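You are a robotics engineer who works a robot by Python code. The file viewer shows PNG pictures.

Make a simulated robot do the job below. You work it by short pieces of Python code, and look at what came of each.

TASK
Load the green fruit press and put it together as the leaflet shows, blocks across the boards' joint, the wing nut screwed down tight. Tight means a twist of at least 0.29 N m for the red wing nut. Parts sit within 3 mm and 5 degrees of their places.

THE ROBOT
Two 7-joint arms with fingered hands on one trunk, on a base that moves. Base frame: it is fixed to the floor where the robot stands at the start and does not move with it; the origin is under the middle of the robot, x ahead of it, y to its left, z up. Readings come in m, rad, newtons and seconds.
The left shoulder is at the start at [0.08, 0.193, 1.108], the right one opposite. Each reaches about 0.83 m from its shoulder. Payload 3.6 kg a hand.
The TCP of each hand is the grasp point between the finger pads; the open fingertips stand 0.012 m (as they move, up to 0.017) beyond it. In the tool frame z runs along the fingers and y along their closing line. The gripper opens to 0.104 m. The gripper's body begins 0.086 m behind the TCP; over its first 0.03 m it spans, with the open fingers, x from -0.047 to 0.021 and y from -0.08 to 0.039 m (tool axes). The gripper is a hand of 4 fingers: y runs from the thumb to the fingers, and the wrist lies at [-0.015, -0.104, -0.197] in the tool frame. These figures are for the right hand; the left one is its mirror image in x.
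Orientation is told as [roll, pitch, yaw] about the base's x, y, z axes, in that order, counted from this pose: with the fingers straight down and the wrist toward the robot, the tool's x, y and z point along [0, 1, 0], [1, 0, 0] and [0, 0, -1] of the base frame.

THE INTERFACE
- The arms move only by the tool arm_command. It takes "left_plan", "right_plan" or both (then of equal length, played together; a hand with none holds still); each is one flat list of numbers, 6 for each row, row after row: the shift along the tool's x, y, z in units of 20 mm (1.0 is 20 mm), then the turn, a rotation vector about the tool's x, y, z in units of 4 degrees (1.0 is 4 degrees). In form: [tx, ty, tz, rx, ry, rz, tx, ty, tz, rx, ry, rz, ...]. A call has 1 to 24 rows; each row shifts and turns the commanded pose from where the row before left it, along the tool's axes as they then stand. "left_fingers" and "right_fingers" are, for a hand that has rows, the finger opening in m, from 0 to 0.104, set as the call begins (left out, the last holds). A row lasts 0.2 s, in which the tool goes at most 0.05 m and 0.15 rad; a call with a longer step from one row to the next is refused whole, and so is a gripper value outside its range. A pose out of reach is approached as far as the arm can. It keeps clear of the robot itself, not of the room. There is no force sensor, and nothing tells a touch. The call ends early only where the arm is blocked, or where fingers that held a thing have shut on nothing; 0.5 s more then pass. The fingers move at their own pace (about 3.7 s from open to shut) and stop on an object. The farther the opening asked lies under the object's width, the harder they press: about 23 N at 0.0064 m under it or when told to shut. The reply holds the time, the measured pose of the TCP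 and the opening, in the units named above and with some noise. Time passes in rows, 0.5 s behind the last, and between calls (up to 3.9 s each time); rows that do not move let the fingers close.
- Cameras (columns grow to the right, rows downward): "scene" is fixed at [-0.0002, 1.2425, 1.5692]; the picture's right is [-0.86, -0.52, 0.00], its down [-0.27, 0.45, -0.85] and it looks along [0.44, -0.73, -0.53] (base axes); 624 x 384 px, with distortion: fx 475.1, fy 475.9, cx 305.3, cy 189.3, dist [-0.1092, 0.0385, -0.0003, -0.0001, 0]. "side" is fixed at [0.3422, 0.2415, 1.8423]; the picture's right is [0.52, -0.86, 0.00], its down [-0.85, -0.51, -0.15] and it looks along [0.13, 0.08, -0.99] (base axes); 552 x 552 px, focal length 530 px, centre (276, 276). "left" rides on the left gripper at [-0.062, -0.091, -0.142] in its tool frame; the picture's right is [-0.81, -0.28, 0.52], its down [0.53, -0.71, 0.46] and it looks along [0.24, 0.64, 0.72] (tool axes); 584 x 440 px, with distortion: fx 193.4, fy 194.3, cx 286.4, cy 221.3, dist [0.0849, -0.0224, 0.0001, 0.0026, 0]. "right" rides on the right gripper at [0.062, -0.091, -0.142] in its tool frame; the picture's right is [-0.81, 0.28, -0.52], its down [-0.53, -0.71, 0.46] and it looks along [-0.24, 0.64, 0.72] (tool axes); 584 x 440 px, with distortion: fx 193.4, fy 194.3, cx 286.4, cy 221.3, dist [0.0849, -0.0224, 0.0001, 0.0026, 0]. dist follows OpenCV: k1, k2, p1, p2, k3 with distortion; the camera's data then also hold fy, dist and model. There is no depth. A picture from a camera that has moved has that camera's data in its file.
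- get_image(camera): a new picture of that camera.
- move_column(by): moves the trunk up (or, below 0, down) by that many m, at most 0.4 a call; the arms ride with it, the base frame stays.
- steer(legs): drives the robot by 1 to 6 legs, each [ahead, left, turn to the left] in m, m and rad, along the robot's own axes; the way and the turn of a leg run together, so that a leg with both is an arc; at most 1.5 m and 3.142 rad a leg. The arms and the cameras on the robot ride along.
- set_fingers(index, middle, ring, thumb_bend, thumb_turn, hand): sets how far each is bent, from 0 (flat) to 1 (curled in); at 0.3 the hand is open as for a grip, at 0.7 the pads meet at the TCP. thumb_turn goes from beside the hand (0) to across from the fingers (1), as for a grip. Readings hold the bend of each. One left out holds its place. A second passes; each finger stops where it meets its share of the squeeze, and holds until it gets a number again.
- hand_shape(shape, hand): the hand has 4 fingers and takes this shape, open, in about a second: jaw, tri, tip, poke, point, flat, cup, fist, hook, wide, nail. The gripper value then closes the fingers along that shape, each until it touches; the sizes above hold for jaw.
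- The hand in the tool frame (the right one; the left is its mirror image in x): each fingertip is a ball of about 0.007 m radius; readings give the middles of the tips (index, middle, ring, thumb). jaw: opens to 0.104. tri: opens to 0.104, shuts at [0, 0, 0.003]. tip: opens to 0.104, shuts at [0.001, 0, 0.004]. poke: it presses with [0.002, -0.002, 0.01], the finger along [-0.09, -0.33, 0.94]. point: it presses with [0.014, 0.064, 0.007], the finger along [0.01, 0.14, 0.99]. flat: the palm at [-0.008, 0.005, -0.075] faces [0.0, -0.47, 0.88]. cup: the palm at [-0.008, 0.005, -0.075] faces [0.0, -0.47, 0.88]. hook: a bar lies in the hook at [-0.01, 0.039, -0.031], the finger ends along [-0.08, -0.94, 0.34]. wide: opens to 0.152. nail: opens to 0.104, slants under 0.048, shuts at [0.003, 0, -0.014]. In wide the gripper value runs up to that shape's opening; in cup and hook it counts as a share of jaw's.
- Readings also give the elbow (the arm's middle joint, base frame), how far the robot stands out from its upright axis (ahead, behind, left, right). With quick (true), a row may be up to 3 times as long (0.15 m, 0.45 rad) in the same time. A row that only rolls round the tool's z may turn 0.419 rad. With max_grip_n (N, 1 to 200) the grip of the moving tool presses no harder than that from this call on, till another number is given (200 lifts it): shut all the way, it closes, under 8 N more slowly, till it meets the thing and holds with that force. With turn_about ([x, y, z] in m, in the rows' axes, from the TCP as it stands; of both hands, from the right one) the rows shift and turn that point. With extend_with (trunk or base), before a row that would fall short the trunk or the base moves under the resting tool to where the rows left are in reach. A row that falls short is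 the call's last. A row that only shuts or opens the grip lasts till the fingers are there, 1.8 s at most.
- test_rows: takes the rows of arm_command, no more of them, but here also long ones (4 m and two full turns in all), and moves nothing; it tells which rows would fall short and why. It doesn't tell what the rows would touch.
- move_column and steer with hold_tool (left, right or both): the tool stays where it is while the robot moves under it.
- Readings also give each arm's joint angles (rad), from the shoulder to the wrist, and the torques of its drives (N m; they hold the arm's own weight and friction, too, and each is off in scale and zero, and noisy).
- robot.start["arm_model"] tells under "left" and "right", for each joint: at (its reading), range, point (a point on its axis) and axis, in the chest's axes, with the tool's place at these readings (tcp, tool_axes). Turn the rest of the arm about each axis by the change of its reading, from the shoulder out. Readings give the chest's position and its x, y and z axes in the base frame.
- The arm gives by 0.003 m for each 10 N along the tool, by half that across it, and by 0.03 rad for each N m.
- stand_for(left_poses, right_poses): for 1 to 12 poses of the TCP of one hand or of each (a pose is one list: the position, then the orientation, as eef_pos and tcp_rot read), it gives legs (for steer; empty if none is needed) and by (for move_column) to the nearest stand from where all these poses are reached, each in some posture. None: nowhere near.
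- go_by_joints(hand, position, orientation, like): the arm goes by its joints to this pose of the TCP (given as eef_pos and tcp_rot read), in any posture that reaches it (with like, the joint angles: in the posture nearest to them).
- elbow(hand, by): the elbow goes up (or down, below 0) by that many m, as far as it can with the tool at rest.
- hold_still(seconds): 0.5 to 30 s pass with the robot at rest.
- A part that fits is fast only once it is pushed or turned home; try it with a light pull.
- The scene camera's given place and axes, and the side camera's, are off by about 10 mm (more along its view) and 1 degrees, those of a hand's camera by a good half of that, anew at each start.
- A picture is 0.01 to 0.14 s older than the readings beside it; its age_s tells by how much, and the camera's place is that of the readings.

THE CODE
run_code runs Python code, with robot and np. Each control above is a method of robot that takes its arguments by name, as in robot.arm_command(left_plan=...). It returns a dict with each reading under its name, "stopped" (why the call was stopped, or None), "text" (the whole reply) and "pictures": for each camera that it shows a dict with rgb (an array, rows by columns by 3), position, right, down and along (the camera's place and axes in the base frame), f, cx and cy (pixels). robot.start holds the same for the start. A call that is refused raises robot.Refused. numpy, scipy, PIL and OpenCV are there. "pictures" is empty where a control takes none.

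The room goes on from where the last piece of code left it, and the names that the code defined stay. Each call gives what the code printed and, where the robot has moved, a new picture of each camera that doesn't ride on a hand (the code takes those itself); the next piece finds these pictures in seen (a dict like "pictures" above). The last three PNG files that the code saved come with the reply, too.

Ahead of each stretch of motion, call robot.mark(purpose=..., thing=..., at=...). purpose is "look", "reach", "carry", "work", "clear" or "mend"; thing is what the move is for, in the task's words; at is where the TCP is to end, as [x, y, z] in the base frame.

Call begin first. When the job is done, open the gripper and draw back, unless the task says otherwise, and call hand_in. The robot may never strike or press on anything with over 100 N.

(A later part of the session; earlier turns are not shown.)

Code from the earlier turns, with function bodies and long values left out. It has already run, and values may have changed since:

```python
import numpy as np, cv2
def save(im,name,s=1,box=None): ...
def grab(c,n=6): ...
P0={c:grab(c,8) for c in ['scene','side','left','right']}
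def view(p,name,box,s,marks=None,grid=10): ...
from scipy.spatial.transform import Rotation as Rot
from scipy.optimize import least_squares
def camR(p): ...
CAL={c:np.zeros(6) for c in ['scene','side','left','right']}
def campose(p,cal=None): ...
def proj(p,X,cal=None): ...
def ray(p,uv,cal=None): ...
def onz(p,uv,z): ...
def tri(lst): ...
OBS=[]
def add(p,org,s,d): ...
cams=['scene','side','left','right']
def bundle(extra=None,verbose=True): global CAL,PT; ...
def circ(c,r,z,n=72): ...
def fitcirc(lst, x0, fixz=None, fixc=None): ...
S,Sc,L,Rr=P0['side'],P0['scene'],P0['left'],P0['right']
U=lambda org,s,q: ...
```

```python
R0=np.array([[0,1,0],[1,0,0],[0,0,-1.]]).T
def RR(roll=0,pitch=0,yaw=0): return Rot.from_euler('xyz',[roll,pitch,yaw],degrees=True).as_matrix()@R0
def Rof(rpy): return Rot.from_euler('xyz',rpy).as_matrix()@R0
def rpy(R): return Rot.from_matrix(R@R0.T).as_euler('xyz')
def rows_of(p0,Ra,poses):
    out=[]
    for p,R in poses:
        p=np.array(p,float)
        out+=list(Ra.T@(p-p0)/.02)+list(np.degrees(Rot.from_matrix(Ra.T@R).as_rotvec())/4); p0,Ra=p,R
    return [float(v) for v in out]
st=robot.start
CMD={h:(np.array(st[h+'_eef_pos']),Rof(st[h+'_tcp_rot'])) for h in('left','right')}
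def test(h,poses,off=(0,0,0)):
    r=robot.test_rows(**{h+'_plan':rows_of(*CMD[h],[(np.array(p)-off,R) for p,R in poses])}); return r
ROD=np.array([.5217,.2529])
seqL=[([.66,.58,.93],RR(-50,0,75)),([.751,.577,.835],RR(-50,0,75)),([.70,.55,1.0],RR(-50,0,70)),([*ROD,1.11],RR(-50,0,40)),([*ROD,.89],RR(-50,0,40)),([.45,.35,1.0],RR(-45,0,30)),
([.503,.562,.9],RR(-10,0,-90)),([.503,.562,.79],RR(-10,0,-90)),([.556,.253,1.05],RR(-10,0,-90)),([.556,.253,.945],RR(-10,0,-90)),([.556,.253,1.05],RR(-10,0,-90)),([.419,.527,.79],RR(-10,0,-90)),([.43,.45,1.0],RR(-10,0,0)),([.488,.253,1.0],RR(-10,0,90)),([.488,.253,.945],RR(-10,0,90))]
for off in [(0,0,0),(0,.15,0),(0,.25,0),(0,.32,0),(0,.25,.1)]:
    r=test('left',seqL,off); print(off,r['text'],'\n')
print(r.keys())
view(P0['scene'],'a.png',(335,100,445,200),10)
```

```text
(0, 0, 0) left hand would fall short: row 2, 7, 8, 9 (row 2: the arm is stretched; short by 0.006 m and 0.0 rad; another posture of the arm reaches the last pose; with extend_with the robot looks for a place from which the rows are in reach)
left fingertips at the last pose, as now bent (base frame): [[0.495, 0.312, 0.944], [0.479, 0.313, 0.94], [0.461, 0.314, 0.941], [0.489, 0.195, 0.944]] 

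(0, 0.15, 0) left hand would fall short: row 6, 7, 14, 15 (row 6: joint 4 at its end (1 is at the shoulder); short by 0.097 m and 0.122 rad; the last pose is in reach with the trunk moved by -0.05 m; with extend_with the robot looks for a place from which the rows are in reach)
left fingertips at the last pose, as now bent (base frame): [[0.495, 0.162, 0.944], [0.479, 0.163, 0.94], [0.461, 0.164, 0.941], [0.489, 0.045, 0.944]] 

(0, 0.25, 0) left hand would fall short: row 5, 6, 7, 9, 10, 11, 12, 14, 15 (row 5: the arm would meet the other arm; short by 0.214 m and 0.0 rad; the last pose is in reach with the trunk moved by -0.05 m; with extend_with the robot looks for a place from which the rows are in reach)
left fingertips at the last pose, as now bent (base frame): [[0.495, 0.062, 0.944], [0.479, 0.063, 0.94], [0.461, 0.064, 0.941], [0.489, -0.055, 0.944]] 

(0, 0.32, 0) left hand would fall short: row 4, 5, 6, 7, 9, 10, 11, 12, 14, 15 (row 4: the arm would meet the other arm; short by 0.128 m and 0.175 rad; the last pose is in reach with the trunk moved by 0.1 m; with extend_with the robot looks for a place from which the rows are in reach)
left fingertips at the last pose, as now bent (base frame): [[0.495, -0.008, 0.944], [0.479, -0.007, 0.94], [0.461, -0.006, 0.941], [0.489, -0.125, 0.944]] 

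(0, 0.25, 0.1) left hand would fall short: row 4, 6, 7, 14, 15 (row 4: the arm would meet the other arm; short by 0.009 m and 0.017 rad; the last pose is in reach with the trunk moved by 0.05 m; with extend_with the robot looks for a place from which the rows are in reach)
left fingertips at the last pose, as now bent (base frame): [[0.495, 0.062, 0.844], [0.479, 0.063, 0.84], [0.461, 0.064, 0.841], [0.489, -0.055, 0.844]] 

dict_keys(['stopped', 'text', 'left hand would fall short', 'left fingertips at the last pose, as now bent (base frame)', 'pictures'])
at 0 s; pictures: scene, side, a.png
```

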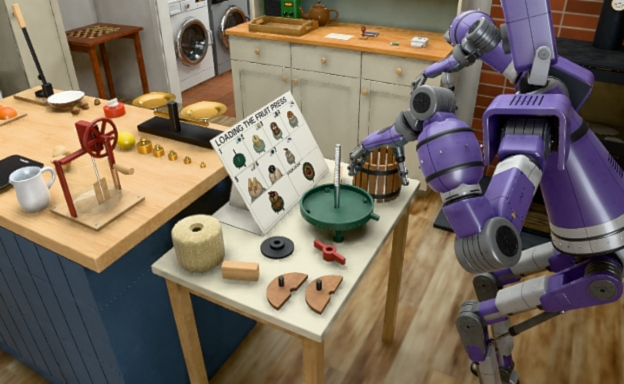

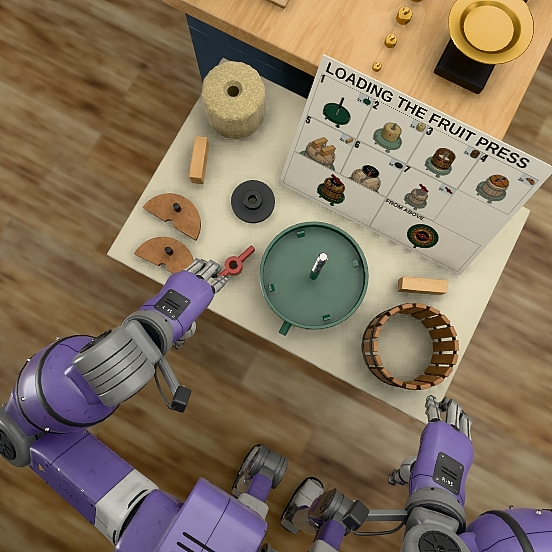

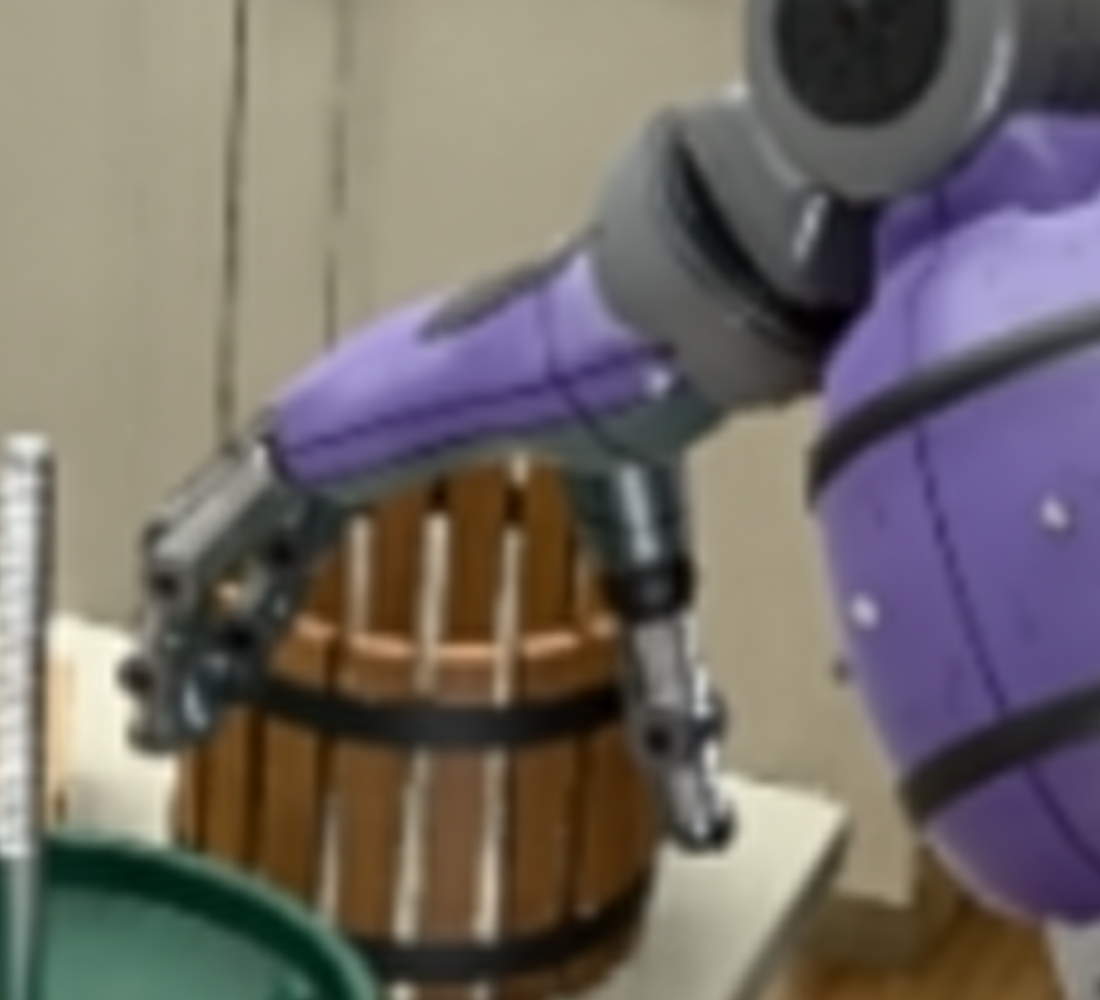

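```python
AM=robot.start['arm_model']
CH=(np.array(st['chest position']),np.array(st['chest axes']).T)
def rod_(a,t):
    K=np.array([[0,-a[2],a[1]],[a[2],0,-a[0]],[-a[1],a[0],0]]); return np.eye(3)+np.sin(t)*K+(1-np.cos(t))*K@K
def fk(h,q,ch=None):
    m=AM[h]; cp,cR=ch or CH
    R=cR.copy(); t=cp.copy(); pts=[];axs=[]
    for i in range(7):
        a=np.array(m['axis'][i]); a=a/np.linalg.norm(a); p=np.array(m['point'][i])
        pts.append(R@p+t); axs.append(R@a)
        Ri=rod_(a,q[i]-m['at'][i]); t=t+R@(p-Ri@p); R=R@Ri
    Rt=R@np.array(m['tool_axes']).T; u,_,v=np.linalg.svd(Rt)
    return R@np.array(m['tcp'])+t,u@v,np.array(pts),np.array(axs)
def ik(h,p,R,q,ch=None,n=25,null=0.03):
    q=np.array(q,float); rg=np.array(AM[h]['range'])
    for it in range(n):
        pp,Rq,pts,axs=fk(h,q,ch)
        e=np.r_[p-pp,.2*Rot.from_matrix(R@Rq.T).as_rotvec()]
        J=np.r_[np.cross(axs,pp-pts).T,.2*axs.T]
        Ji=J.T@np.linalg.inv(J@J.T+1e-5*np.eye(6))
        g=np.exp(-(q-rg[:,0])/.2)-np.exp(-(rg[:,1]-q)/.2)
        dq=Ji@e+(np.eye(7)-Ji@J)@g*null*(it<n-3)
        dq*=min(1,.3/(np.abs(dq).max()+1e-9)); q=np.clip(q+dq,rg[:,0],rg[:,1])
    return q,np.linalg.norm(e),np.minimum(q-rg[:,0],rg[:,1]-q).min()
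def interp(a,b,s):
    return a[0]+(np.array(b[0])-a[0])*s, a[1]@Rot.from_rotvec(Rot.from_matrix(a[1].T@b[1]).as_rotvec()*s).as_matrix()
def sim(h,poses,q,off=(0,0,0),pr=True):
    ch=(CH[0]+np.array(off),CH[1]); a=fk(h,q,ch)[:2]
    for k,b in enumerate(poses):
        b=(np.array(b[0],float),b[1]); em=0;mm=9
        for s in np.linspace(0,1,9)[1:]:
            q,e,m=ik(h,*interp(a,b,s),q,ch,12,.15); em=max(em,e); mm=min(mm,m)
        a=b
        if pr: print(k+1,np.round(q,2),'err %.3f marg %.2f'%(em,mm),'elbow',np.round(fk(h,q,ch)[2][3],2))
    return q
for off in [(0,0.08,0),(0,.15,0),(-.05,.25,0)]:
    print(off); sim('left',seqL,st['left_joint angles'],off)
```

```text
(0, 0.08, 0)
1 [-0.49  1.98  0.65  1.53  0.58 -0.66  2.69] err 0.000 marg 0.21 elbow [0.21 0.55 1.16]
2 [-1.06  2.34  0.95  0.86  0.63 -0.41  2.72] err 0.000 marg 0.09 elbow [0.31 0.48 1.08]
3 [-0.53  2.04  0.89  1.42  0.86 -0.69  2.31] err 0.000 marg 0.16 elbow [0.23 0.54 1.17]
4 [-0.14  1.96  1.07  2.35  1.06 -1.09  2.34] err 0.000 marg 0.16 elbow [0.18 0.55 1.21]
5 [-0.84  1.97  0.95  2.37  0.12 -1.03  2.8 ] err 0.000 marg 0.07 elbow [0.22 0.55 1.12]
6 [-0.29  1.31  1.03  2.46  1.13 -0.94  1.58] err 0.000 marg 0.04 elbow [0.05 0.58 1.06]
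7 [-1.04  2.44  1.1   0.03  2.52 -2.01 -2.09] err 0.013 marg 0.00 elbow [0.33 0.46 1.09]
8 [-1.15  2.45  1.15  0.03  2.59 -1.87 -2.18] err 0.049 marg 0.00 elbow [0.33 0.45 1.06]
9 [-1.15  2.57  1.16  0.03  2.42 -2.01 -3.  ] err 0.376 marg 0.00 elbow [0.35 0.42 1.06]
10 [-1.15  2.57  1.18  0.03  2.47 -2.01 -3.  ] err 0.369 marg 0.00 elbow [0.35 0.42 1.06]
11 [-1.15  2.57  1.15  0.03  2.45 -2.01 -3.  ] err 0.373 marg 0.00 elbow [0.35 0.42 1.06]
12 [-1.15  2.57  1.17  0.03  2.48 -2.01 -3.  ] err 0.333 marg 0.00 elbow [0.35 0.42 1.06]
13 [-1.15  2.57  1.46  0.03  2.76 -2.01 -3.  ] err 0.523 marg 0.00 elbow [0.35 0.42 1.07]
14 [-0.47  2.57  1.2   1.95  1.64 -1.93 -3.  ] err 0.633 marg 0.00 elbow [0.32 0.42 1.24]
15 [-0.56  2.57  1.13  1.98  1.55 -1.85 -3.  ] err 0.087 marg 0.00 elbow [0.33 0.42 1.22]
(0, 0.15, 0)
1 [-0.56  2.02  0.77  1.7   0.52 -0.87  2.78] err 0.000 marg 0.18 elbow [0.23 0.61 1.16]
2 [-1.06  2.34  1.05  1.09  0.49 -0.65  2.82] err 0.000 marg 0.09 elbow [0.31 0.55 1.08]
3 [-0.61  2.08  1.03  1.58  0.74 -0.88  2.46] err 0.000 marg 0.15 elbow [0.24 0.6  1.16]
4 [-0.34  2.18  1.29  2.35  1.01 -1.25  2.54] err 0.000 marg 0.16 elbow [0.24 0.58 1.23]
5 [-0.98  2.21  1.11  2.37  0.17 -1.26  2.86] err 0.000 marg 0.07 elbow [0.29 0.58 1.1 ]
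6 [-0.34  1.55  1.    2.51  0.88 -0.98  2.02] err 0.036 marg 0.00 elbow [0.1  0.66 1.11]
7 [-0.81  2.18  1.05  0.83  2.5  -1.68 -1.73] err 0.000 marg 0.10 elbow [0.28 0.58 1.13]
8 [-1.08  2.27  1.03  0.66  2.6  -1.55 -1.92] err 0.000 marg 0.07 elbow [0.3  0.56 1.08]
9 [-0.7   2.57  1.44  1.1   2.42 -1.49 -0.94] err 0.012 marg 0.00 elbow [0.34 0.49 1.19]
10 [-0.86  2.54  1.4   1.21  2.35 -1.31 -1.01] err 0.006 marg 0.00 elbow [0.35 0.5  1.14]
11 [-0.73  2.57  1.5   1.1   2.38 -1.51 -0.92] err 0.011 marg 0.00 elbow [0.35 0.49 1.18]
12 [-0.83  1.93  0.88  1.38  2.45 -1.26 -1.7 ] err 0.000 marg 0.12 elbow [0.21 0.63 1.11]
13 [-0.16  1.52  1.06  2.29  1.46 -1.25  0.77] err 0.000 marg 0.23 elbow [0.1  0.66 1.11]
14 [-0.54  2.57  1.29  1.85  1.7  -1.97  2.99] err 0.085 marg 0.00 elbow [0.33 0.49 1.23]
15 [-0.7   2.57  1.3   1.88  1.58 -1.96  3.  ] err 0.085 marg 0.00 elbow [0.35 0.49 1.19]
(-0.05, 0.25, 0)
1 [-0.79  2.27  1.04  1.61  0.57 -1.07  2.81] err 0.000 marg 0.17 elbow [0.25 0.67 1.14]
2 [-1.13  2.57  1.16  0.9   0.57 -0.76  2.75] err 0.035 marg 0.00 elbow [0.3  0.59 1.07]
3 [-0.77  2.35  1.21  1.45  0.73 -1.03  2.54] err 0.000 marg 0.00 elbow [0.26 0.65 1.16]
4 [-0.59  2.55  1.51  2.07  0.93 -1.39  2.59] err 0.000 marg 0.02 elbow [0.28 0.59 1.22]
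5 [-1.08  2.57  1.28  2.09  0.29 -1.35  2.84] err 0.007 marg 0.00 elbow [0.31 0.59 1.08]
6 [-0.61  2.09  1.22  2.46  0.71 -1.13  2.47] err 0.000 marg 0.05 elbow [0.2  0.7  1.17]
7 [-0.89  2.34  1.22  0.87  2.46 -1.57 -1.53] err 0.000 marg 0.15 elbow [0.27 0.65 1.13]
8 [-1.09  2.43  1.12  0.72  2.57 -1.44 -1.72] err 0.000 marg 0.06 elbow [0.28 0.63 1.08]
9 [-0.77  2.57  1.54  0.84  2.34 -1.49 -0.89] err 0.172 marg 0.00 elbow [0.3  0.59 1.17]
10 [-0.93  2.57  1.49  0.93  2.29 -1.33 -0.96] err 0.168 marg 0.00 elbow [0.31 0.59 1.13]
11 [-0.77  2.57  1.55  0.84  2.33 -1.49 -0.89] err 0.172 marg 0.00 elbow [0.3  0.59 1.17]
12 [-0.91  2.13  0.99  1.42  2.46 -1.12 -1.51] err 0.109 marg 0.00 elbow [0.22 0.69 1.11]
13 [ 0.03  2.06  0.67  2.25  1.42 -0.9   1.21] err 0.000 marg 0.26 elbow [0.13 0.71 1.24]
14 [-0.66  2.57  1.38  1.56  1.68 -2.01  3.  ] err 0.218 marg 0.00 elbow [0.29 0.59 1.2 ]
15 [-0.79  2.57  1.38  1.6   1.57 -2.01  3.  ] err 0.218 marg 0.00 elbow [0.3  0.59 1.16]
at 0 s; pictures: none, as the robot has not moved
```

```python
def swivel(h,pts):
    s,e,w=pts[1],pts[3],pts[5]; n=(w-s)/np.linalg.norm(w-s); d=np.array([0,0,-1.]); d=d-n*(d@n); d/=np.linalg.norm(d)
    o=np.cross(n,d)*(1 if h=='left' else -1); return np.degrees(np.arctan2((e-s)@o,(e-s)@d))
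def family(h,p,R,off=(0,0,0),N=14):
    ch=(CH[0]+np.array(off),CH[1]); rg=np.array(AM[h]['range']); rs=np.random.RandomState(0); out=[]
    for i in range(N):
        q,e,m=ik(h,np.array(p,float),R,rg[:,0]+(rg[:,1]-rg[:,0])*(.15+.7*rs.rand(7)),ch,30,0.0)
        if e<1e-3:
            q,e,m=ik(h,np.array(p,float),R,q,ch,20,0.3)
            if e<1e-3: out.append((m,swivel(h,fk(h,q,ch)[2]),q))
    return out
def show(h,name,p,R,off):
    o=family(h,p,R,off); s=name
    for sg in(-1,1):
        oo=[x for x in o if x[2][5]*sg>0]
        if oo: m,sw,q=max(oo,key=lambda x:x[0]); s+=' | m%.2f sw%4.0f %s'%(m,sw,np.round(q,1))
        else: s+=' | none'
    print(s)
print(swivel('left',fk('left',st['left_joint angles'])[2]),swivel('right',fk('right',st['right_joint angles'])[2]))
for off in [(0,.12,0),(0,.2,0)]:
    print(off)
    for y in(30,50,70): show('left','cake %d'%y,[.751,.577,.835],RR(-45,0,y),off)
    for y in(0,30,60): show('left','cakeover %d'%y,[*ROD,1.11],RR(-45,0,y),off)
    for y in(0,30,60): show('left','cakedown %d'%y,[*ROD,.89],RR(-45,0,y),off)
    for y in(-120,-90,-60,0,90): show('left','knob1 %d'%y,[.503,.562,.79],RR(-10,0,y),off)
    for y in(-120,-90,0,90): show('left','knob2 %d'%y,[.419,.527,.79],RR(-10,0,y),off)
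    for y in(-120,-90,-60): show('left','far %d'%y,[.556,.253,.945],RR(-10,0,y),off)
    for y in(0,45,60,90): show('left','near %d'%y,[.488,.253,.945],RR(-10,0,y),off)
```

```text
48.60125284905951 92.07737558700637
(0, 0.12, 0)
cake 30 | none | none
cake 50 | m0.68 sw -24 [ 1.5  0.3  0.7  0.7  0.2 -0.9  0.3] | m0.68 sw 106 [ 1.9  0.8 -1.8  0.7 -1.3  0.3 -2.2]
cake 70 | m0.72 sw   1 [ 1.4  0.3  0.3  1.  -0.1 -0.8  1.1] | m0.26 sw  82 [ 1.7  0.8 -1.2  1.  -2.6  0.7 -1.1]
cakeover 0 | m0.51 sw  48 [ 1.6  0.9 -0.4  2.   1.4 -1.4  1.2] | m0.51 sw  80 [ 2.3  1.2 -1.4  2.  -1.4  0.9 -2. ]
cakeover 30 | m0.24 sw  57 [ 1.8  0.9 -0.6  2.3  1.  -1.6  1.8] | m0.24 sw  66 [ 1.9  1.  -0.8  2.3 -2.1  1.5 -1.2]
cakeover 60 | m0.21 sw 110 [-0.3  2.4  1.3  2.3  1.2 -1.6  2.8] | m0.18 sw 116 [-0.1  2.4  1.1  2.3 -2.   1.5 -0.3]
cakedown 0 | m0.46 sw  71 [ 1.1  1.1 -0.7  2.1  1.2 -0.8  1. ] | m0.46 sw  93 [ 1.8  1.2 -1.5  2.1 -1.9  0.4 -1.9]
cakedown 30 | m0.18 sw  85 [ 1.6  1.1 -1.3  2.3  0.4 -1.   2.2] | m0.13 sw  54 [ 0.9  0.8 -0.5  2.3 -2.7  1.2 -1.4]
cakedown 60 | m0.16 sw   4 [ 0.7  0.  -0.3  2.4 -0.4 -1.6  1.4] | m0.16 sw  -2 [ 0.7 -0.1 -0.3  2.4  2.7  1.6 -1.8]
knob1 -120 | none | none
knob1 -90 | m0.13 sw-121 [ 1.8  0.7 -0.8  0.2  1.5 -1.9 -2. ] | m0.20 sw 102 [ 1.9  0.7 -1.6  0.2 -0.9  1.8  1.1]
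knob1 -60 | m0.49 sw  70 [ 1.4  1.  -0.7  0.9  1.8 -1.5 -1.3] | m0.68 sw  99 [ 1.8  1.1 -1.5  0.9 -0.9  1.3  1.7]
knob1 0 | m0.63 sw  37 [ 0.7  0.7  0.4  1.6  1.  -1.4 -0.2] | m0.50 sw 143 [-0.2  2.1 -0.1  1.6  0.1  0.1  2.1]
knob1 90 | m0.43 sw  98 [ 1.9  1.2 -1.6  1.8  0.8 -1.6  2.3] | m0.53 sw 107 [ 2.2  1.2 -2.   1.8 -2.3  1.5 -0.7]
knob2 -120 | m0.27 sw  98 [ 1.8  1.1 -1.5  1.2  2.  -1.7 -2. ] | m0.38 sw 134 [-0.7  2.2  0.6  1.2 -0.6  1.5  0.9]
knob2 -90 | m0.43 sw  88 [ 1.4  1.2 -1.   1.3  2.  -1.6 -1.6] | m0.56 sw 103 [ 1.9  1.3 -1.6  1.3 -0.9  1.4  1.5]
knob2 0 | m0.52 sw 139 [ 0.3  2.  -0.5  2.   0.1 -0.1  1.9] | m0.52 sw 131 [ 0.4  1.9 -0.6  2.  -2.   0.1 -2.3]
knob2 90 | m0.33 sw 100 [ 1.9  1.3 -1.7  2.2  0.8 -1.7  2.5] | m0.21 sw  88 [ 1.1  1.3 -0.9  2.2 -2.5  1.8 -0.7]
far -120 | m0.22 sw  92 [ 2.2  0.4 -1.6  0.8  2.3 -1.8 -1.5] | m0.22 sw  92 [ 2.2  0.4 -1.6  0.8 -0.9  1.8  1.6]
far -90 | m0.42 sw  70 [ 2.   0.6 -1.1  1.2  1.9 -1.6 -0.9] | m0.42 sw  70 [ 2.   0.6 -1.1  1.2 -1.2  1.6  2.2]
far -60 | m0.46 sw  51 [ 1.6  0.7 -0.7  1.5  1.5 -1.5 -0.3] | m0.21 sw 111 [-0.6  2.4  1.   1.5 -0.8  0.8  2.6]
near 0 | m0.24 sw  66 [ 1.6  0.9 -0.9  2.3  0.9 -1.6  1.2] | m0.24 sw  68 [ 1.6  0.9 -0.9  2.3 -2.2  1.6 -1.9]
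near 45 | none | none
near 60 | none | none
near 90 | none | none
(0, 0.2, 0)
cake 30 | m0.61 sw -27 [ 1.6  0.3  0.7  0.6  0.4 -1.  -0. ] | m0.18 sw 133 [ 2.1  0.7 -2.3  0.6  0.2  0.4  2.8]
cake 50 | m0.68 sw   1 [ 1.3  0.3  0.3  1.1  0.3 -0.9  0.7] | m0.48 sw  67 [ 1.5  0.8 -0.9  1.1 -2.4  0.6 -1.7]
cake 70 | m0.60 sw   2 [ 1.3  0.2  0.2  1.2 -0.2 -1.   1.3] | m0.16 sw  89 [ 1.8  0.8 -1.4  1.2 -2.7  0.8 -0.8]
cakeover 0 | m0.46 sw  47 [ 1.7  0.7 -0.5  2.1  1.2 -1.5  1.3] | m0.46 sw  62 [ 1.9  0.8 -0.8  2.1 -1.8  1.3 -1.7]
cakeover 30 | m0.23 sw 112 [-0.2  2.3  1.2  2.3  1.1 -1.1  2.4] | m0.26 sw  70 [ 2.   0.7 -1.   2.3 -2.2  1.6 -1. ]
cakeover 60 | none | none
cakedown 0 | m0.41 sw  64 [ 1.3  0.9 -0.8  2.1  0.9 -0.9  1.3] | m0.41 sw  50 [ 1.1  0.7 -0.5  2.1 -2.3  1.1 -2. ]
cakedown 30 | m0.21 sw  72 [ 1.5  0.8 -1.2  2.3  0.3 -1.3  2.2] | none
cakedown 60 | m0.28 sw   3 [ 0.8 -0.1 -0.6  2.2 -0.6 -1.7  1.6] | m0.28 sw   0 [ 0.8 -0.1 -0.5  2.2  2.5  1.7 -1.6]
knob1 -120 | m0.23 sw 102 [ 1.9  0.8 -1.7  0.7  2.1 -1.8 -2.1] | m0.25 sw 107 [ 2.   0.7 -1.8  0.7 -0.9  1.8  1. ]
knob1 -90 | m0.40 sw  84 [ 1.7  0.9 -1.2  0.9  2.  -1.6 -1.6] | m0.50 sw  98 [ 1.9  1.  -1.6  0.9 -0.9  1.5  1.5]
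knob1 -60 | m0.61 sw  69 [ 1.2  1.  -0.6  1.3  1.8 -1.4 -1. ] | m0.87 sw  95 [ 1.7  1.2 -1.4  1.3 -1.   1.1  2. ]
knob1 0 | m0.61 sw  36 [ 0.7  0.7  0.2  1.9  0.8 -1.4  0.1] | m0.56 sw 132 [-0.3  2.   0.1  1.9 -2.2  0.2 -1.9]
knob1 90 | m0.27 sw -14 [ 1.  -0.1  0.3  1.9 -0.8 -1.7  1. ] | m0.20 sw  88 [ 1.7  1.  -1.4  1.9 -2.4  1.8 -0.7]
knob2 -120 | m0.37 sw  94 [ 1.8  1.1 -1.5  1.4  2.  -1.6 -1.8] | m0.46 sw 102 [ 2.   1.1 -1.7  1.4 -1.   1.5  1.3]
knob2 -90 | m0.56 sw  86 [ 1.4  1.2 -1.   1.5  2.  -1.4 -1.3] | m0.72 sw 100 [ 1.8  1.3 -1.6  1.5 -1.   1.3  1.7]
knob2 0 | m0.31 sw 129 [ 0.2  1.9 -0.3  2.2  0.4 -0.4  1.6] | m0.31 sw 108 [ 1.4  1.6 -1.3  2.2 -2.3  0.6 -2.1]
knob2 90 | m0.17 sw -13 [ 0.7 -0.2  0.2  2.2 -0.8 -1.8  1. ] | none
far -120 | m0.26 sw  87 [ 2.2  0.2 -1.5  0.8  2.2 -1.8 -1.4] | m0.26 sw  89 [ 2.2  0.2 -1.5  0.8 -0.9  1.7  1.7]
far -90 | m0.44 sw  64 [ 1.9  0.4 -1.1  1.2  1.8 -1.6 -0.8] | m0.48 sw  68 [ 2.   0.5 -1.1  1.2 -1.3  1.5  2.4]
far -60 | m0.47 sw  48 [ 1.7  0.5 -0.7  1.6  1.4 -1.5 -0.2] | m0.05 sw 113 [-0.6  2.5  1.1  1.6 -0.8  0.8  2.8]
near 0 | m0.29 sw  71 [ 1.8  0.7 -1.1  2.2  0.9 -1.7  1.4] | m0.29 sw  73 [ 1.9  0.7 -1.2  2.2 -2.2  1.6 -1.7]
near 45 | none | none
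near 60 | none | none
near 90 | none | none
at 0 s; pictures: none, as the robot has not moved
```

```python
CH0=CH
def chest(dx,dy,dz,tilt,x0): return (np.array([x0+dx,dy,1.1198+dz]),Rot.from_euler('y',tilt,degrees=True).as_matrix())
for CH in [chest(.06,.24,.12,15,.04),chest(.06,.24,.19,0,.0)]:
    off=(0,0,0); print(CH[0])
    for y in(50,70): show('left','cake %d'%y,[.751,.577,.835],RR(-45,0,y),off)
    for y in(0,30): show('left','cakeover %d'%y,[*ROD,1.11],RR(-45,0,y),off)
    for y in(0,30): show('left','cakedown %d'%y,[*ROD,.89],RR(-45,0,y),off)
    for y in(-90,-60): show('left','knob1 %d'%y,[.503,.562,.79],RR(-10,0,y),off)
    for y in(-120,-90): show('left','knob2 %d'%y,[.419,.527,.79],RR(-10,0,y),off)
    for y in(-90,-60): show('left','far %d'%y,[.556,.253,.945],RR(-10,0,y),off)
    for y in(60,90): show('left','near %d'%y,[.488,.253,.945],RR(-10,0,y),off)
    for y in(60,90): show('left','nearup %d'%y,[.488,.253,1.0],RR(-10,0,y),off)
    show('right','B',[.625,.055,.79],RR(0,0,-63),off)
    show('right','Bp',[.52,.223,1.0],RR(0,0,3),off)
    show('right','bask',[.42,.03,.88],RR(0,-15,0),off)
    show('right','baskup',[.45,.25,1.15],RR(0,-15,20),off)
CH=CH0
```

```text
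[0.1    0.24   1.2398]
cake 50 | m0.96 sw  47 [ 0.8  0.6 -0.4  1.   0.4 -0.5  1.4] | m0.13 sw  48 [ 0.8  0.6 -0.5  1.  -2.7  0.5 -1.7]
cake 70 | m0.85 sw  39 [ 0.8  0.4 -0.4  1.1 -0.2 -0.8  2. ] | none
cakeover 0 | m0.21 sw  52 [ 1.1  0.7 -0.6  2.3  0.9 -1.3  1.4] | m0.21 sw  51 [ 1.1  0.7 -0.6  2.3 -2.2  1.3 -1.7]
cakeover 30 | m0.06 sw  62 [ 1.3  0.6 -1.   2.5  0.5 -1.8  2.1] | m0.06 sw  73 [ 1.5  0.7 -1.2  2.5 -2.6  1.7 -0.8]
cakedown 0 | m0.49 sw 100 [ 1.5  0.8 -1.9  2.  -0.  -0.5  2.4] | m0.34 sw  23 [ 0.3  0.3 -0.3  2.  -2.5  1.  -2.4]
cakedown 30 | m0.36 sw  29 [ 0.4  0.4 -0.7  2.2 -0.2 -1.1  1.7] | none
knob1 -90 | m0.60 sw  81 [ 1.   0.9 -1.   1.   1.9 -1.4 -1.6] | m0.53 sw 122 [ 1.5  0.9 -2.   1.  -0.6  1.1  1.3]
knob1 -60 | m0.98 sw  85 [ 0.8  1.  -0.9  1.3  1.9 -1.  -1.2] | m0.56 sw  46 [ 0.5  0.7 -0.1  1.3 -1.8  1.4  2. ]
knob2 -120 | m0.60 sw  94 [ 1.1  1.  -1.3  1.4  1.9 -1.4 -1.8] | m0.53 sw 118 [ 1.6  1.  -2.   1.4 -0.9  1.2  1.2]
knob2 -90 | m0.82 sw  90 [ 0.8  1.1 -1.   1.5  1.9 -1.2 -1.4] | m0.52 sw 119 [ 1.5  1.1 -2.   1.5 -0.8  0.9  1.5]
far -90 | m0.59 sw  58 [ 1.3  0.4 -1.   1.4  1.6 -1.4 -0.7] | m0.72 sw  94 [ 1.7  0.5 -1.7  1.4 -1.   1.   2.3]
far -60 | m0.72 sw  52 [ 1.1  0.5 -0.9  1.7  1.2 -1.3 -0.1] | none
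near 60 | m0.00 sw -13 [ 0.4 -0.4 -0.6  2.  -1.  -2.   1.2] | none
near 90 | none | none
nearup 60 | none | none
nearup 90 | none | none
B | m0.59 sw 106 [ 1.6  0.4 -2.   1.3  0.9 -1.4  2.3] | m0.48 sw 112 [ 1.6  0.4 -2.1  1.3 -2.2  1.3 -0.8]
Bp | m0.32 sw  76 [ 1.5  0.5 -1.4  2.2  0.7 -1.7  1.4] | m0.36 sw  82 [ 1.6  0.5 -1.5  2.2 -2.4  1.6 -1.6]
bask | m0.01 sw  11 [-0.2  0.1  0.1  2.5  0.1 -1.1 -0. ] | none
baskup | none | m0.03 sw  92 [ 2.   0.6 -1.4  2.5 -2.2  1.6 -1.6]
[0.06   0.24   1.3098]
cake 50 | none | none
cake 70 | none | none
cakeover 0 | m0.40 sw  76 [ 1.1  0.9 -1.2  2.1  0.8 -0.8  1.6] | m0.40 sw  51 [ 0.6  0.7 -0.7  2.1 -2.3  1.1 -1.9]
cakeover 30 | m0.23 sw  91 [ 1.4  0.7 -1.7  2.3  0.4 -1.3  2.6] | none
cakedown 0 | m0.84 sw  47 [ 0.3  0.5 -0.7  1.7  0.7 -0.6  0.9] | m0.45 sw  31 [ 0.2  0.4 -0.5  1.7 -2.4  0.7 -2.5]
cakedown 30 | m0.69 sw  27 [ 0.1  0.3 -0.7  1.8 -0.2 -0.9  1.7] | none
knob1 -90 | none | none
knob1 -60 | m0.69 sw  79 [ 0.7  0.7 -0.9  0.7  1.9 -1.1 -1.5] | m0.53 sw 130 [ 1.1  0.8 -2.   0.7 -0.2  0.9  1.4]
knob2 -120 | m0.61 sw  97 [ 0.9  0.7 -1.4  0.9  1.9 -1.4 -2. ] | m0.32 sw-109 [ 1.1 -0.1  2.1  0.9  1.5  1.5  0.2]
knob2 -90 | m0.82 sw  97 [ 0.7  0.9 -1.3  1.1  2.  -1.1 -1.7] | none
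far -90 | m0.66 sw  57 [ 1.   0.3 -1.   1.   1.6 -1.3 -1. ] | m0.51 sw 114 [ 1.5  0.3 -2.1  1.  -0.6  0.9  1.9]
far -60 | m0.81 sw  53 [ 0.8  0.4 -0.9  1.4  1.2 -1.1 -0.4] | m0.18 sw  94 [ 1.3  0.5 -1.7  1.4 -1.4  0.7  2.8]
near 60 | m0.23 sw  96 [ 1.4  0.2 -1.9  1.7  0.9 -1.8  2.8] | none
near 90 | none | none
nearup 60 | m0.06 sw  -8 [ 0.3 -0.3 -0.6  1.8 -0.9 -2.   1.3] | none
nearup 90 | none | none
B | m0.52 sw 106 [ 1.1  0.1 -2.   0.6  0.9 -1.1  2.1] | m0.51 sw 111 [ 1.1  0.1 -2.   0.6 -2.2  1.1 -1.1]
Bp | m0.32 sw  41 [ 0.7  0.3 -0.9  1.9  0.2 -1.7  0.9] | m0.46 sw 104 [ 1.6  0.5 -2.   1.9 -2.4  1.2 -1.4]
bask | m0.32 sw   6 [-0.4  0.   0.1  2.2  0.1 -0.9 -0.1] | none
baskup | m0.10 sw  58 [ 1.   0.5 -1.   2.4  0.5 -1.8  1.1] | m0.10 sw  80 [ 1.4  0.6 -1.4  2.4 -2.5  1.6 -1.8]
at 0 s; pictures: none, as the robot has not moved
```

```python
for CH in [chest(0,.2,0,32,.063),chest(0,.2,.1,18,.045)]:
    off=(0,0,0); print(CH[0])
    for y in(-60,60,90): show('left','knob1 %d'%y,[.503,.562,.79],RR(0,0,y),off)
    for y in(-60,60,90): show('left','knob2 %d'%y,[.419,.527,.79],RR(0,0,y),off)
    for y in(-60,50): show('left','far %d'%y,[.556,.253,.98],RR(0,0,y),off)
    for y in(-120,-90): show('left','near %d'%y,[.488,.253,.98],RR(0,0,y),off)
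    show('left','A',[.614,.58,.79],RR(0,0,24),off)
    for y in(30,0,-90,-130): show('left','nut %d'%y,[*ROD,1.03],RR(0,0,y),off)
    show('right','B',[.625,.055,.79],RR(0,0,-63),off)
    show('right','Bp',[.52,.223,1.0],RR(0,0,3),off)
    show('right','bask',[.43,0.0,.88],RR(0,-15,30),off)
    show('right','baskup',[.47,.21,1.15],RR(0,-15,45),off)
CH=CH0
```

```text
[0.063  0.2    1.1198]
knob1 -60 | m0.75 sw  70 [ 1.   1.1 -0.4  1.5  1.7 -1.3 -1. ] | m0.98 sw  97 [ 1.7  1.3 -1.4  1.5 -1.1  0.9  2. ]
knob1 60 | m0.42 sw 116 [-0.7  2.1  0.8  1.9  0.9 -1.3  2.2] | m0.53 sw 106 [ 2.2  1.1 -2.   1.9 -2.3  1.4 -1.1]
knob1 90 | m0.28 sw 119 [-0.8  2.3  0.8  1.7  1.2 -1.5  2.5] | m0.39 sw 110 [ 2.2  0.9 -2.1  1.7 -2.   1.6 -0.7]
knob2 -60 | m0.62 sw  79 [ 0.4  1.2 -0.   1.9  1.7 -1.1 -0.9] | m0.62 sw 103 [ 1.6  1.5 -1.4  1.9 -1.2  0.8  2.2]
knob2 60 | m0.23 sw 115 [-0.7  2.   0.7  2.3  0.8 -1.5  2.4] | m0.23 sw 104 [ 2.1  1.2 -2.1  2.3 -2.4  1.6 -0.9]
knob2 90 | m0.22 sw 116 [-0.7  2.2  0.8  2.1  1.2 -1.6  2.8] | none
far -60 | m0.45 sw  50 [ 1.7  0.5 -0.7  1.7  1.3 -1.6 -0.1] | m0.02 sw 119 [-0.4  2.5  1.   1.7 -0.9  0.7  2.9]
far 50 | none | none
near -120 | m0.46 sw  78 [ 2.1  0.6 -1.3  1.5  2.1 -1.5 -1.1] | m0.47 sw  79 [ 2.1  0.6 -1.3  1.5 -1.   1.5  2. ]
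near -90 | m0.49 sw  61 [ 1.8  0.6 -0.9  1.7  1.7 -1.5 -0.5] | m0.38 sw  67 [ 1.9  0.7 -1.   1.7 -1.4  1.4  2.6]
A | m0.86 sw  76 [ 1.4  1.  -0.9  1.5  0.7 -1.1  0.9] | m0.62 sw 104 [ 2.   1.  -1.8  1.5 -2.2  0.9 -1.9]
nut 30 | none | m0.30 sw 108 [ 2.6  0.4 -1.7  1.9 -1.8  1.7 -1.2]
nut 0 | m0.35 sw  86 [ 2.3  0.6 -1.4  2.   1.2 -1.7  1.3] | m0.42 sw 101 [ 2.5  0.6 -1.7  2.  -1.8  1.4 -1.7]
nut -90 | m0.46 sw  63 [ 2.   0.6 -1.   1.5  1.8 -1.5 -0.6] | m0.06 sw 103 [-0.6  2.5  1.3  1.5 -0.8  1.1  2.3]
nut -130 | m0.29 sw  87 [ 2.3  0.4 -1.5  1.1  2.3 -1.7 -1.4] | m0.29 sw  86 [ 2.3  0.4 -1.5  1.1 -0.8  1.7  1.7]
B | m0.21 sw   1 [ 1.3 -0.2 -0.2  1.3 -0.6 -1.8  1.2] | m0.32 sw  91 [ 1.9  0.3 -1.7  1.3 -2.3  1.7 -1.1]
Bp | m0.34 sw  86 [ 2.2  0.4 -1.4  1.9  1.1 -1.7  1.4] | m0.39 sw  90 [ 2.3  0.4 -1.4  1.9 -2.   1.6 -1.7]
bask | m0.05 sw 113 [ 0.1  1.8  0.1  2.5  0.4 -0.5  1.2] | m0.05 sw  88 [ 0.6  1.4 -0.3  2.5 -2.3  0.7 -2.5]
baskup | m0.44 sw  59 [ 2.1  0.5 -0.8  2.   1.3 -1.6  0.6] | m0.49 sw  64 [ 2.2  0.5 -0.9  2.  -1.8  1.5 -2.5]
[0.045  0.2    1.2198]
knob1 -60 | m0.94 sw  77 [ 0.9  1.  -0.7  1.2  1.8 -1.1 -1.3] | m0.68 sw  50 [ 0.7  0.7 -0.2  1.2 -1.8  1.3  1.9]
knob1 60 | m0.58 sw 110 [ 1.6  1.  -2.   1.7  0.7 -1.3  2.2] | m0.42 sw 113 [ 1.7  0.9 -2.   1.7 -2.4  1.3 -1. ]
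knob1 90 | m0.52 sw 111 [ 1.7  0.8 -2.   1.5  1.  -1.5  2.5] | m0.50 sw 114 [ 1.7  0.8 -2.1  1.5 -2.1  1.4 -0.6]
knob2 -60 | m0.88 sw  91 [ 0.6  1.2 -0.7  1.6  1.8 -0.8 -1.1] | m0.62 sw  47 [ 0.3  0.7  0.1  1.6 -1.9  1.4  2. ]
knob2 60 | m0.50 sw 108 [ 1.6  1.1 -2.   2.   0.6 -1.5  2.4] | m0.29 sw 111 [ 1.6  1.  -2.1  2.  -2.6  1.4 -0.8]
knob2 90 | m0.29 sw 106 [ 1.6  0.9 -1.9  1.8  0.9 -1.6  2.7] | m0.45 sw 112 [ 1.7  0.9 -2.1  1.8 -2.2  1.6 -0.4]
far -60 | m0.69 sw  55 [ 1.3  0.5 -0.9  1.6  1.2 -1.3 -0.2] | none
far 50 | m0.01 sw  -3 [ 1.  -0.3 -0.3  1.6 -0.8 -2.   0.9] | none
near -120 | m0.55 sw  78 [ 1.7  0.5 -1.3  1.4  2.  -1.5 -1.3] | m0.75 sw 101 [ 2.   0.5 -1.8  1.4 -0.8  1.2  1.7]
near -90 | m0.58 sw  58 [ 1.3  0.6 -0.9  1.7  1.5 -1.4 -0.7] | m0.58 sw  86 [ 1.7  0.7 -1.5  1.7 -1.3  1.1  2.4]
A | m1.01 sw  57 [ 0.9  0.7 -0.6  1.2  0.4 -1.   0.7] | m0.53 sw 110 [ 1.6  0.9 -1.9  1.2 -2.3  0.7 -1.8]
nut 30 | none | m0.48 sw 122 [ 2.4  0.3 -2.1  1.9 -1.8  1.4 -1.1]
nut 0 | m0.33 sw  73 [ 1.6  0.6 -1.2  2.   0.8 -1.7  1.3] | m0.52 sw 108 [ 2.2  0.6 -1.9  2.  -2.1  1.2 -1.6]
nut -90 | m0.52 sw  59 [ 1.5  0.5 -0.9  1.5  1.6 -1.5 -0.7] | m0.62 sw  82 [ 1.8  0.6 -1.4  1.5 -1.2  1.2  2.4]
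nut -130 | m0.41 sw  88 [ 1.9  0.4 -1.5  1.1  2.2 -1.6 -1.5] | m0.51 sw 102 [ 2.   0.4 -1.8  1.1 -0.7  1.5  1.5]
B | m0.58 sw  98 [ 1.6  0.2 -1.8  0.9  0.9 -1.4  2.1] | m0.51 sw 112 [ 1.7  0.1 -2.1  0.9 -2.1  1.3 -1. ]
Bp | m0.33 sw  71 [ 1.6  0.3 -1.3  1.9  0.7 -1.7  1.3] | m0.59 sw 114 [ 2.2  0.3 -2.   1.9 -2.1  1.2 -1.5]
bask | m0.26 sw  19 [ 0.2  0.2  0.2  2.3  0.8 -1.3 -0.5] | m0.26 sw  14 [ 0.2  0.2  0.3  2.3 -2.4  1.4  2.6]
baskup | m0.36 sw  54 [ 1.5  0.5 -0.8  2.2  1.1 -1.5  0.5] | m0.36 sw  64 [ 1.6  0.6 -0.9  2.2 -2.   1.4 -2.5]
at 0 s; pictures: none, as the robot has not moved
```

```python
def brief(r,h=None):
    print('t',r['t'],'stopped',r['stopped'])
    for hh in ([h] if h else ['left','right']):
        print(hh,np.array(r[hh+'_eef_pos']),np.degrees(r[hh+'_tcp_rot']).round(2),'w',r[hh+'_width'],r[hh+'_shape'],r[hh+'_bend'])
        print('  tips',r[hh+'_fingertips']); print('  q',r[hh+'_joint angles'],'tau',r[hh+'_joint torques'],'elbow',r[hh+'_elbow'])
robot.mark(purpose='reach',thing='fruit cake',at=[0.352,0.568,1.027])
r=robot.steer(legs=[[0,0.2,0]],hold_tool='right'); LAST=r
print(r['text'])
def snap(c,n=4):
    p=grab(c,n); p['cam']=c; return p
P1={c:snap(c) for c in ['left','right']}
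view(P1['left'],'a.png',(190,20,584,330),4)
view(P1['right'],'b.png',(0,0,310,320),4)
```

```text
t: 3.7
left_eef_pos: [0.3529, 0.5197, 1.0282]
left_tcp_rot: [0.0, 0.001, 0.0]
left_width: 0.1039
left_shape: jaw
left_bend: [0.3, 0.3, 0.3, 0.3, 0.97]
left_fingertips: [[-0.0057, 0.0576, 0.003], [0.0111, 0.0588, 0.0037], [0.0278, 0.0601, -0.0003], [0.0001, -0.0589, 0.0018]]
left_joint angles: [0.356, 1.208, 0.977, 2.372, 1.471, -1.805, 0.501]
left_joint torques: [3.63, 11.53, 4.55, -1.01, -0.28, 0.3, 0.26]
left_elbow: [0.0821, 0.6437, 1.0176]
right_eef_pos: [0.3559, 0.0116, 1.0807]
right_tcp_rot: [-0.002, 0.002, -0.002]
right_width: 0.1037
right_shape: jaw
right_bend: [0.3, 0.3, 0.3, 0.3, 0.97]
right_fingertips: [[0.0058, 0.0577, 0.0033], [-0.011, 0.059, 0.004], [-0.0285, 0.0586, 0.0001], [0.001, -0.0596, 0.0025]]
right_joint angles: [2.33, 0.89, -0.929, 2.506, -1.511, 1.962, -1.602]
right_joint torques: [9.4, -0.5, 3.97, -2.67, -0.69, -0.12, -0.02]
right_elbow: [0.2848, -0.268, 1.164]
trunk travel left (down, up): [-0.339, 0.197]
robot x, y, heading: [0.0011, 0.1486, 0.005]
stands out: [0.431, 0.276, 0.563, 0.494]
chest position: [0.0638, 0.1524, 1.1184]
chest axes: [[0.846, -0.0005, -0.5331], [0.0007, 1.0, 0.0002], [0.5331, -0.0005, 0.846]]
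cut short: leg 1
at 4 s; pictures: scene, side, a.png, b.png
```

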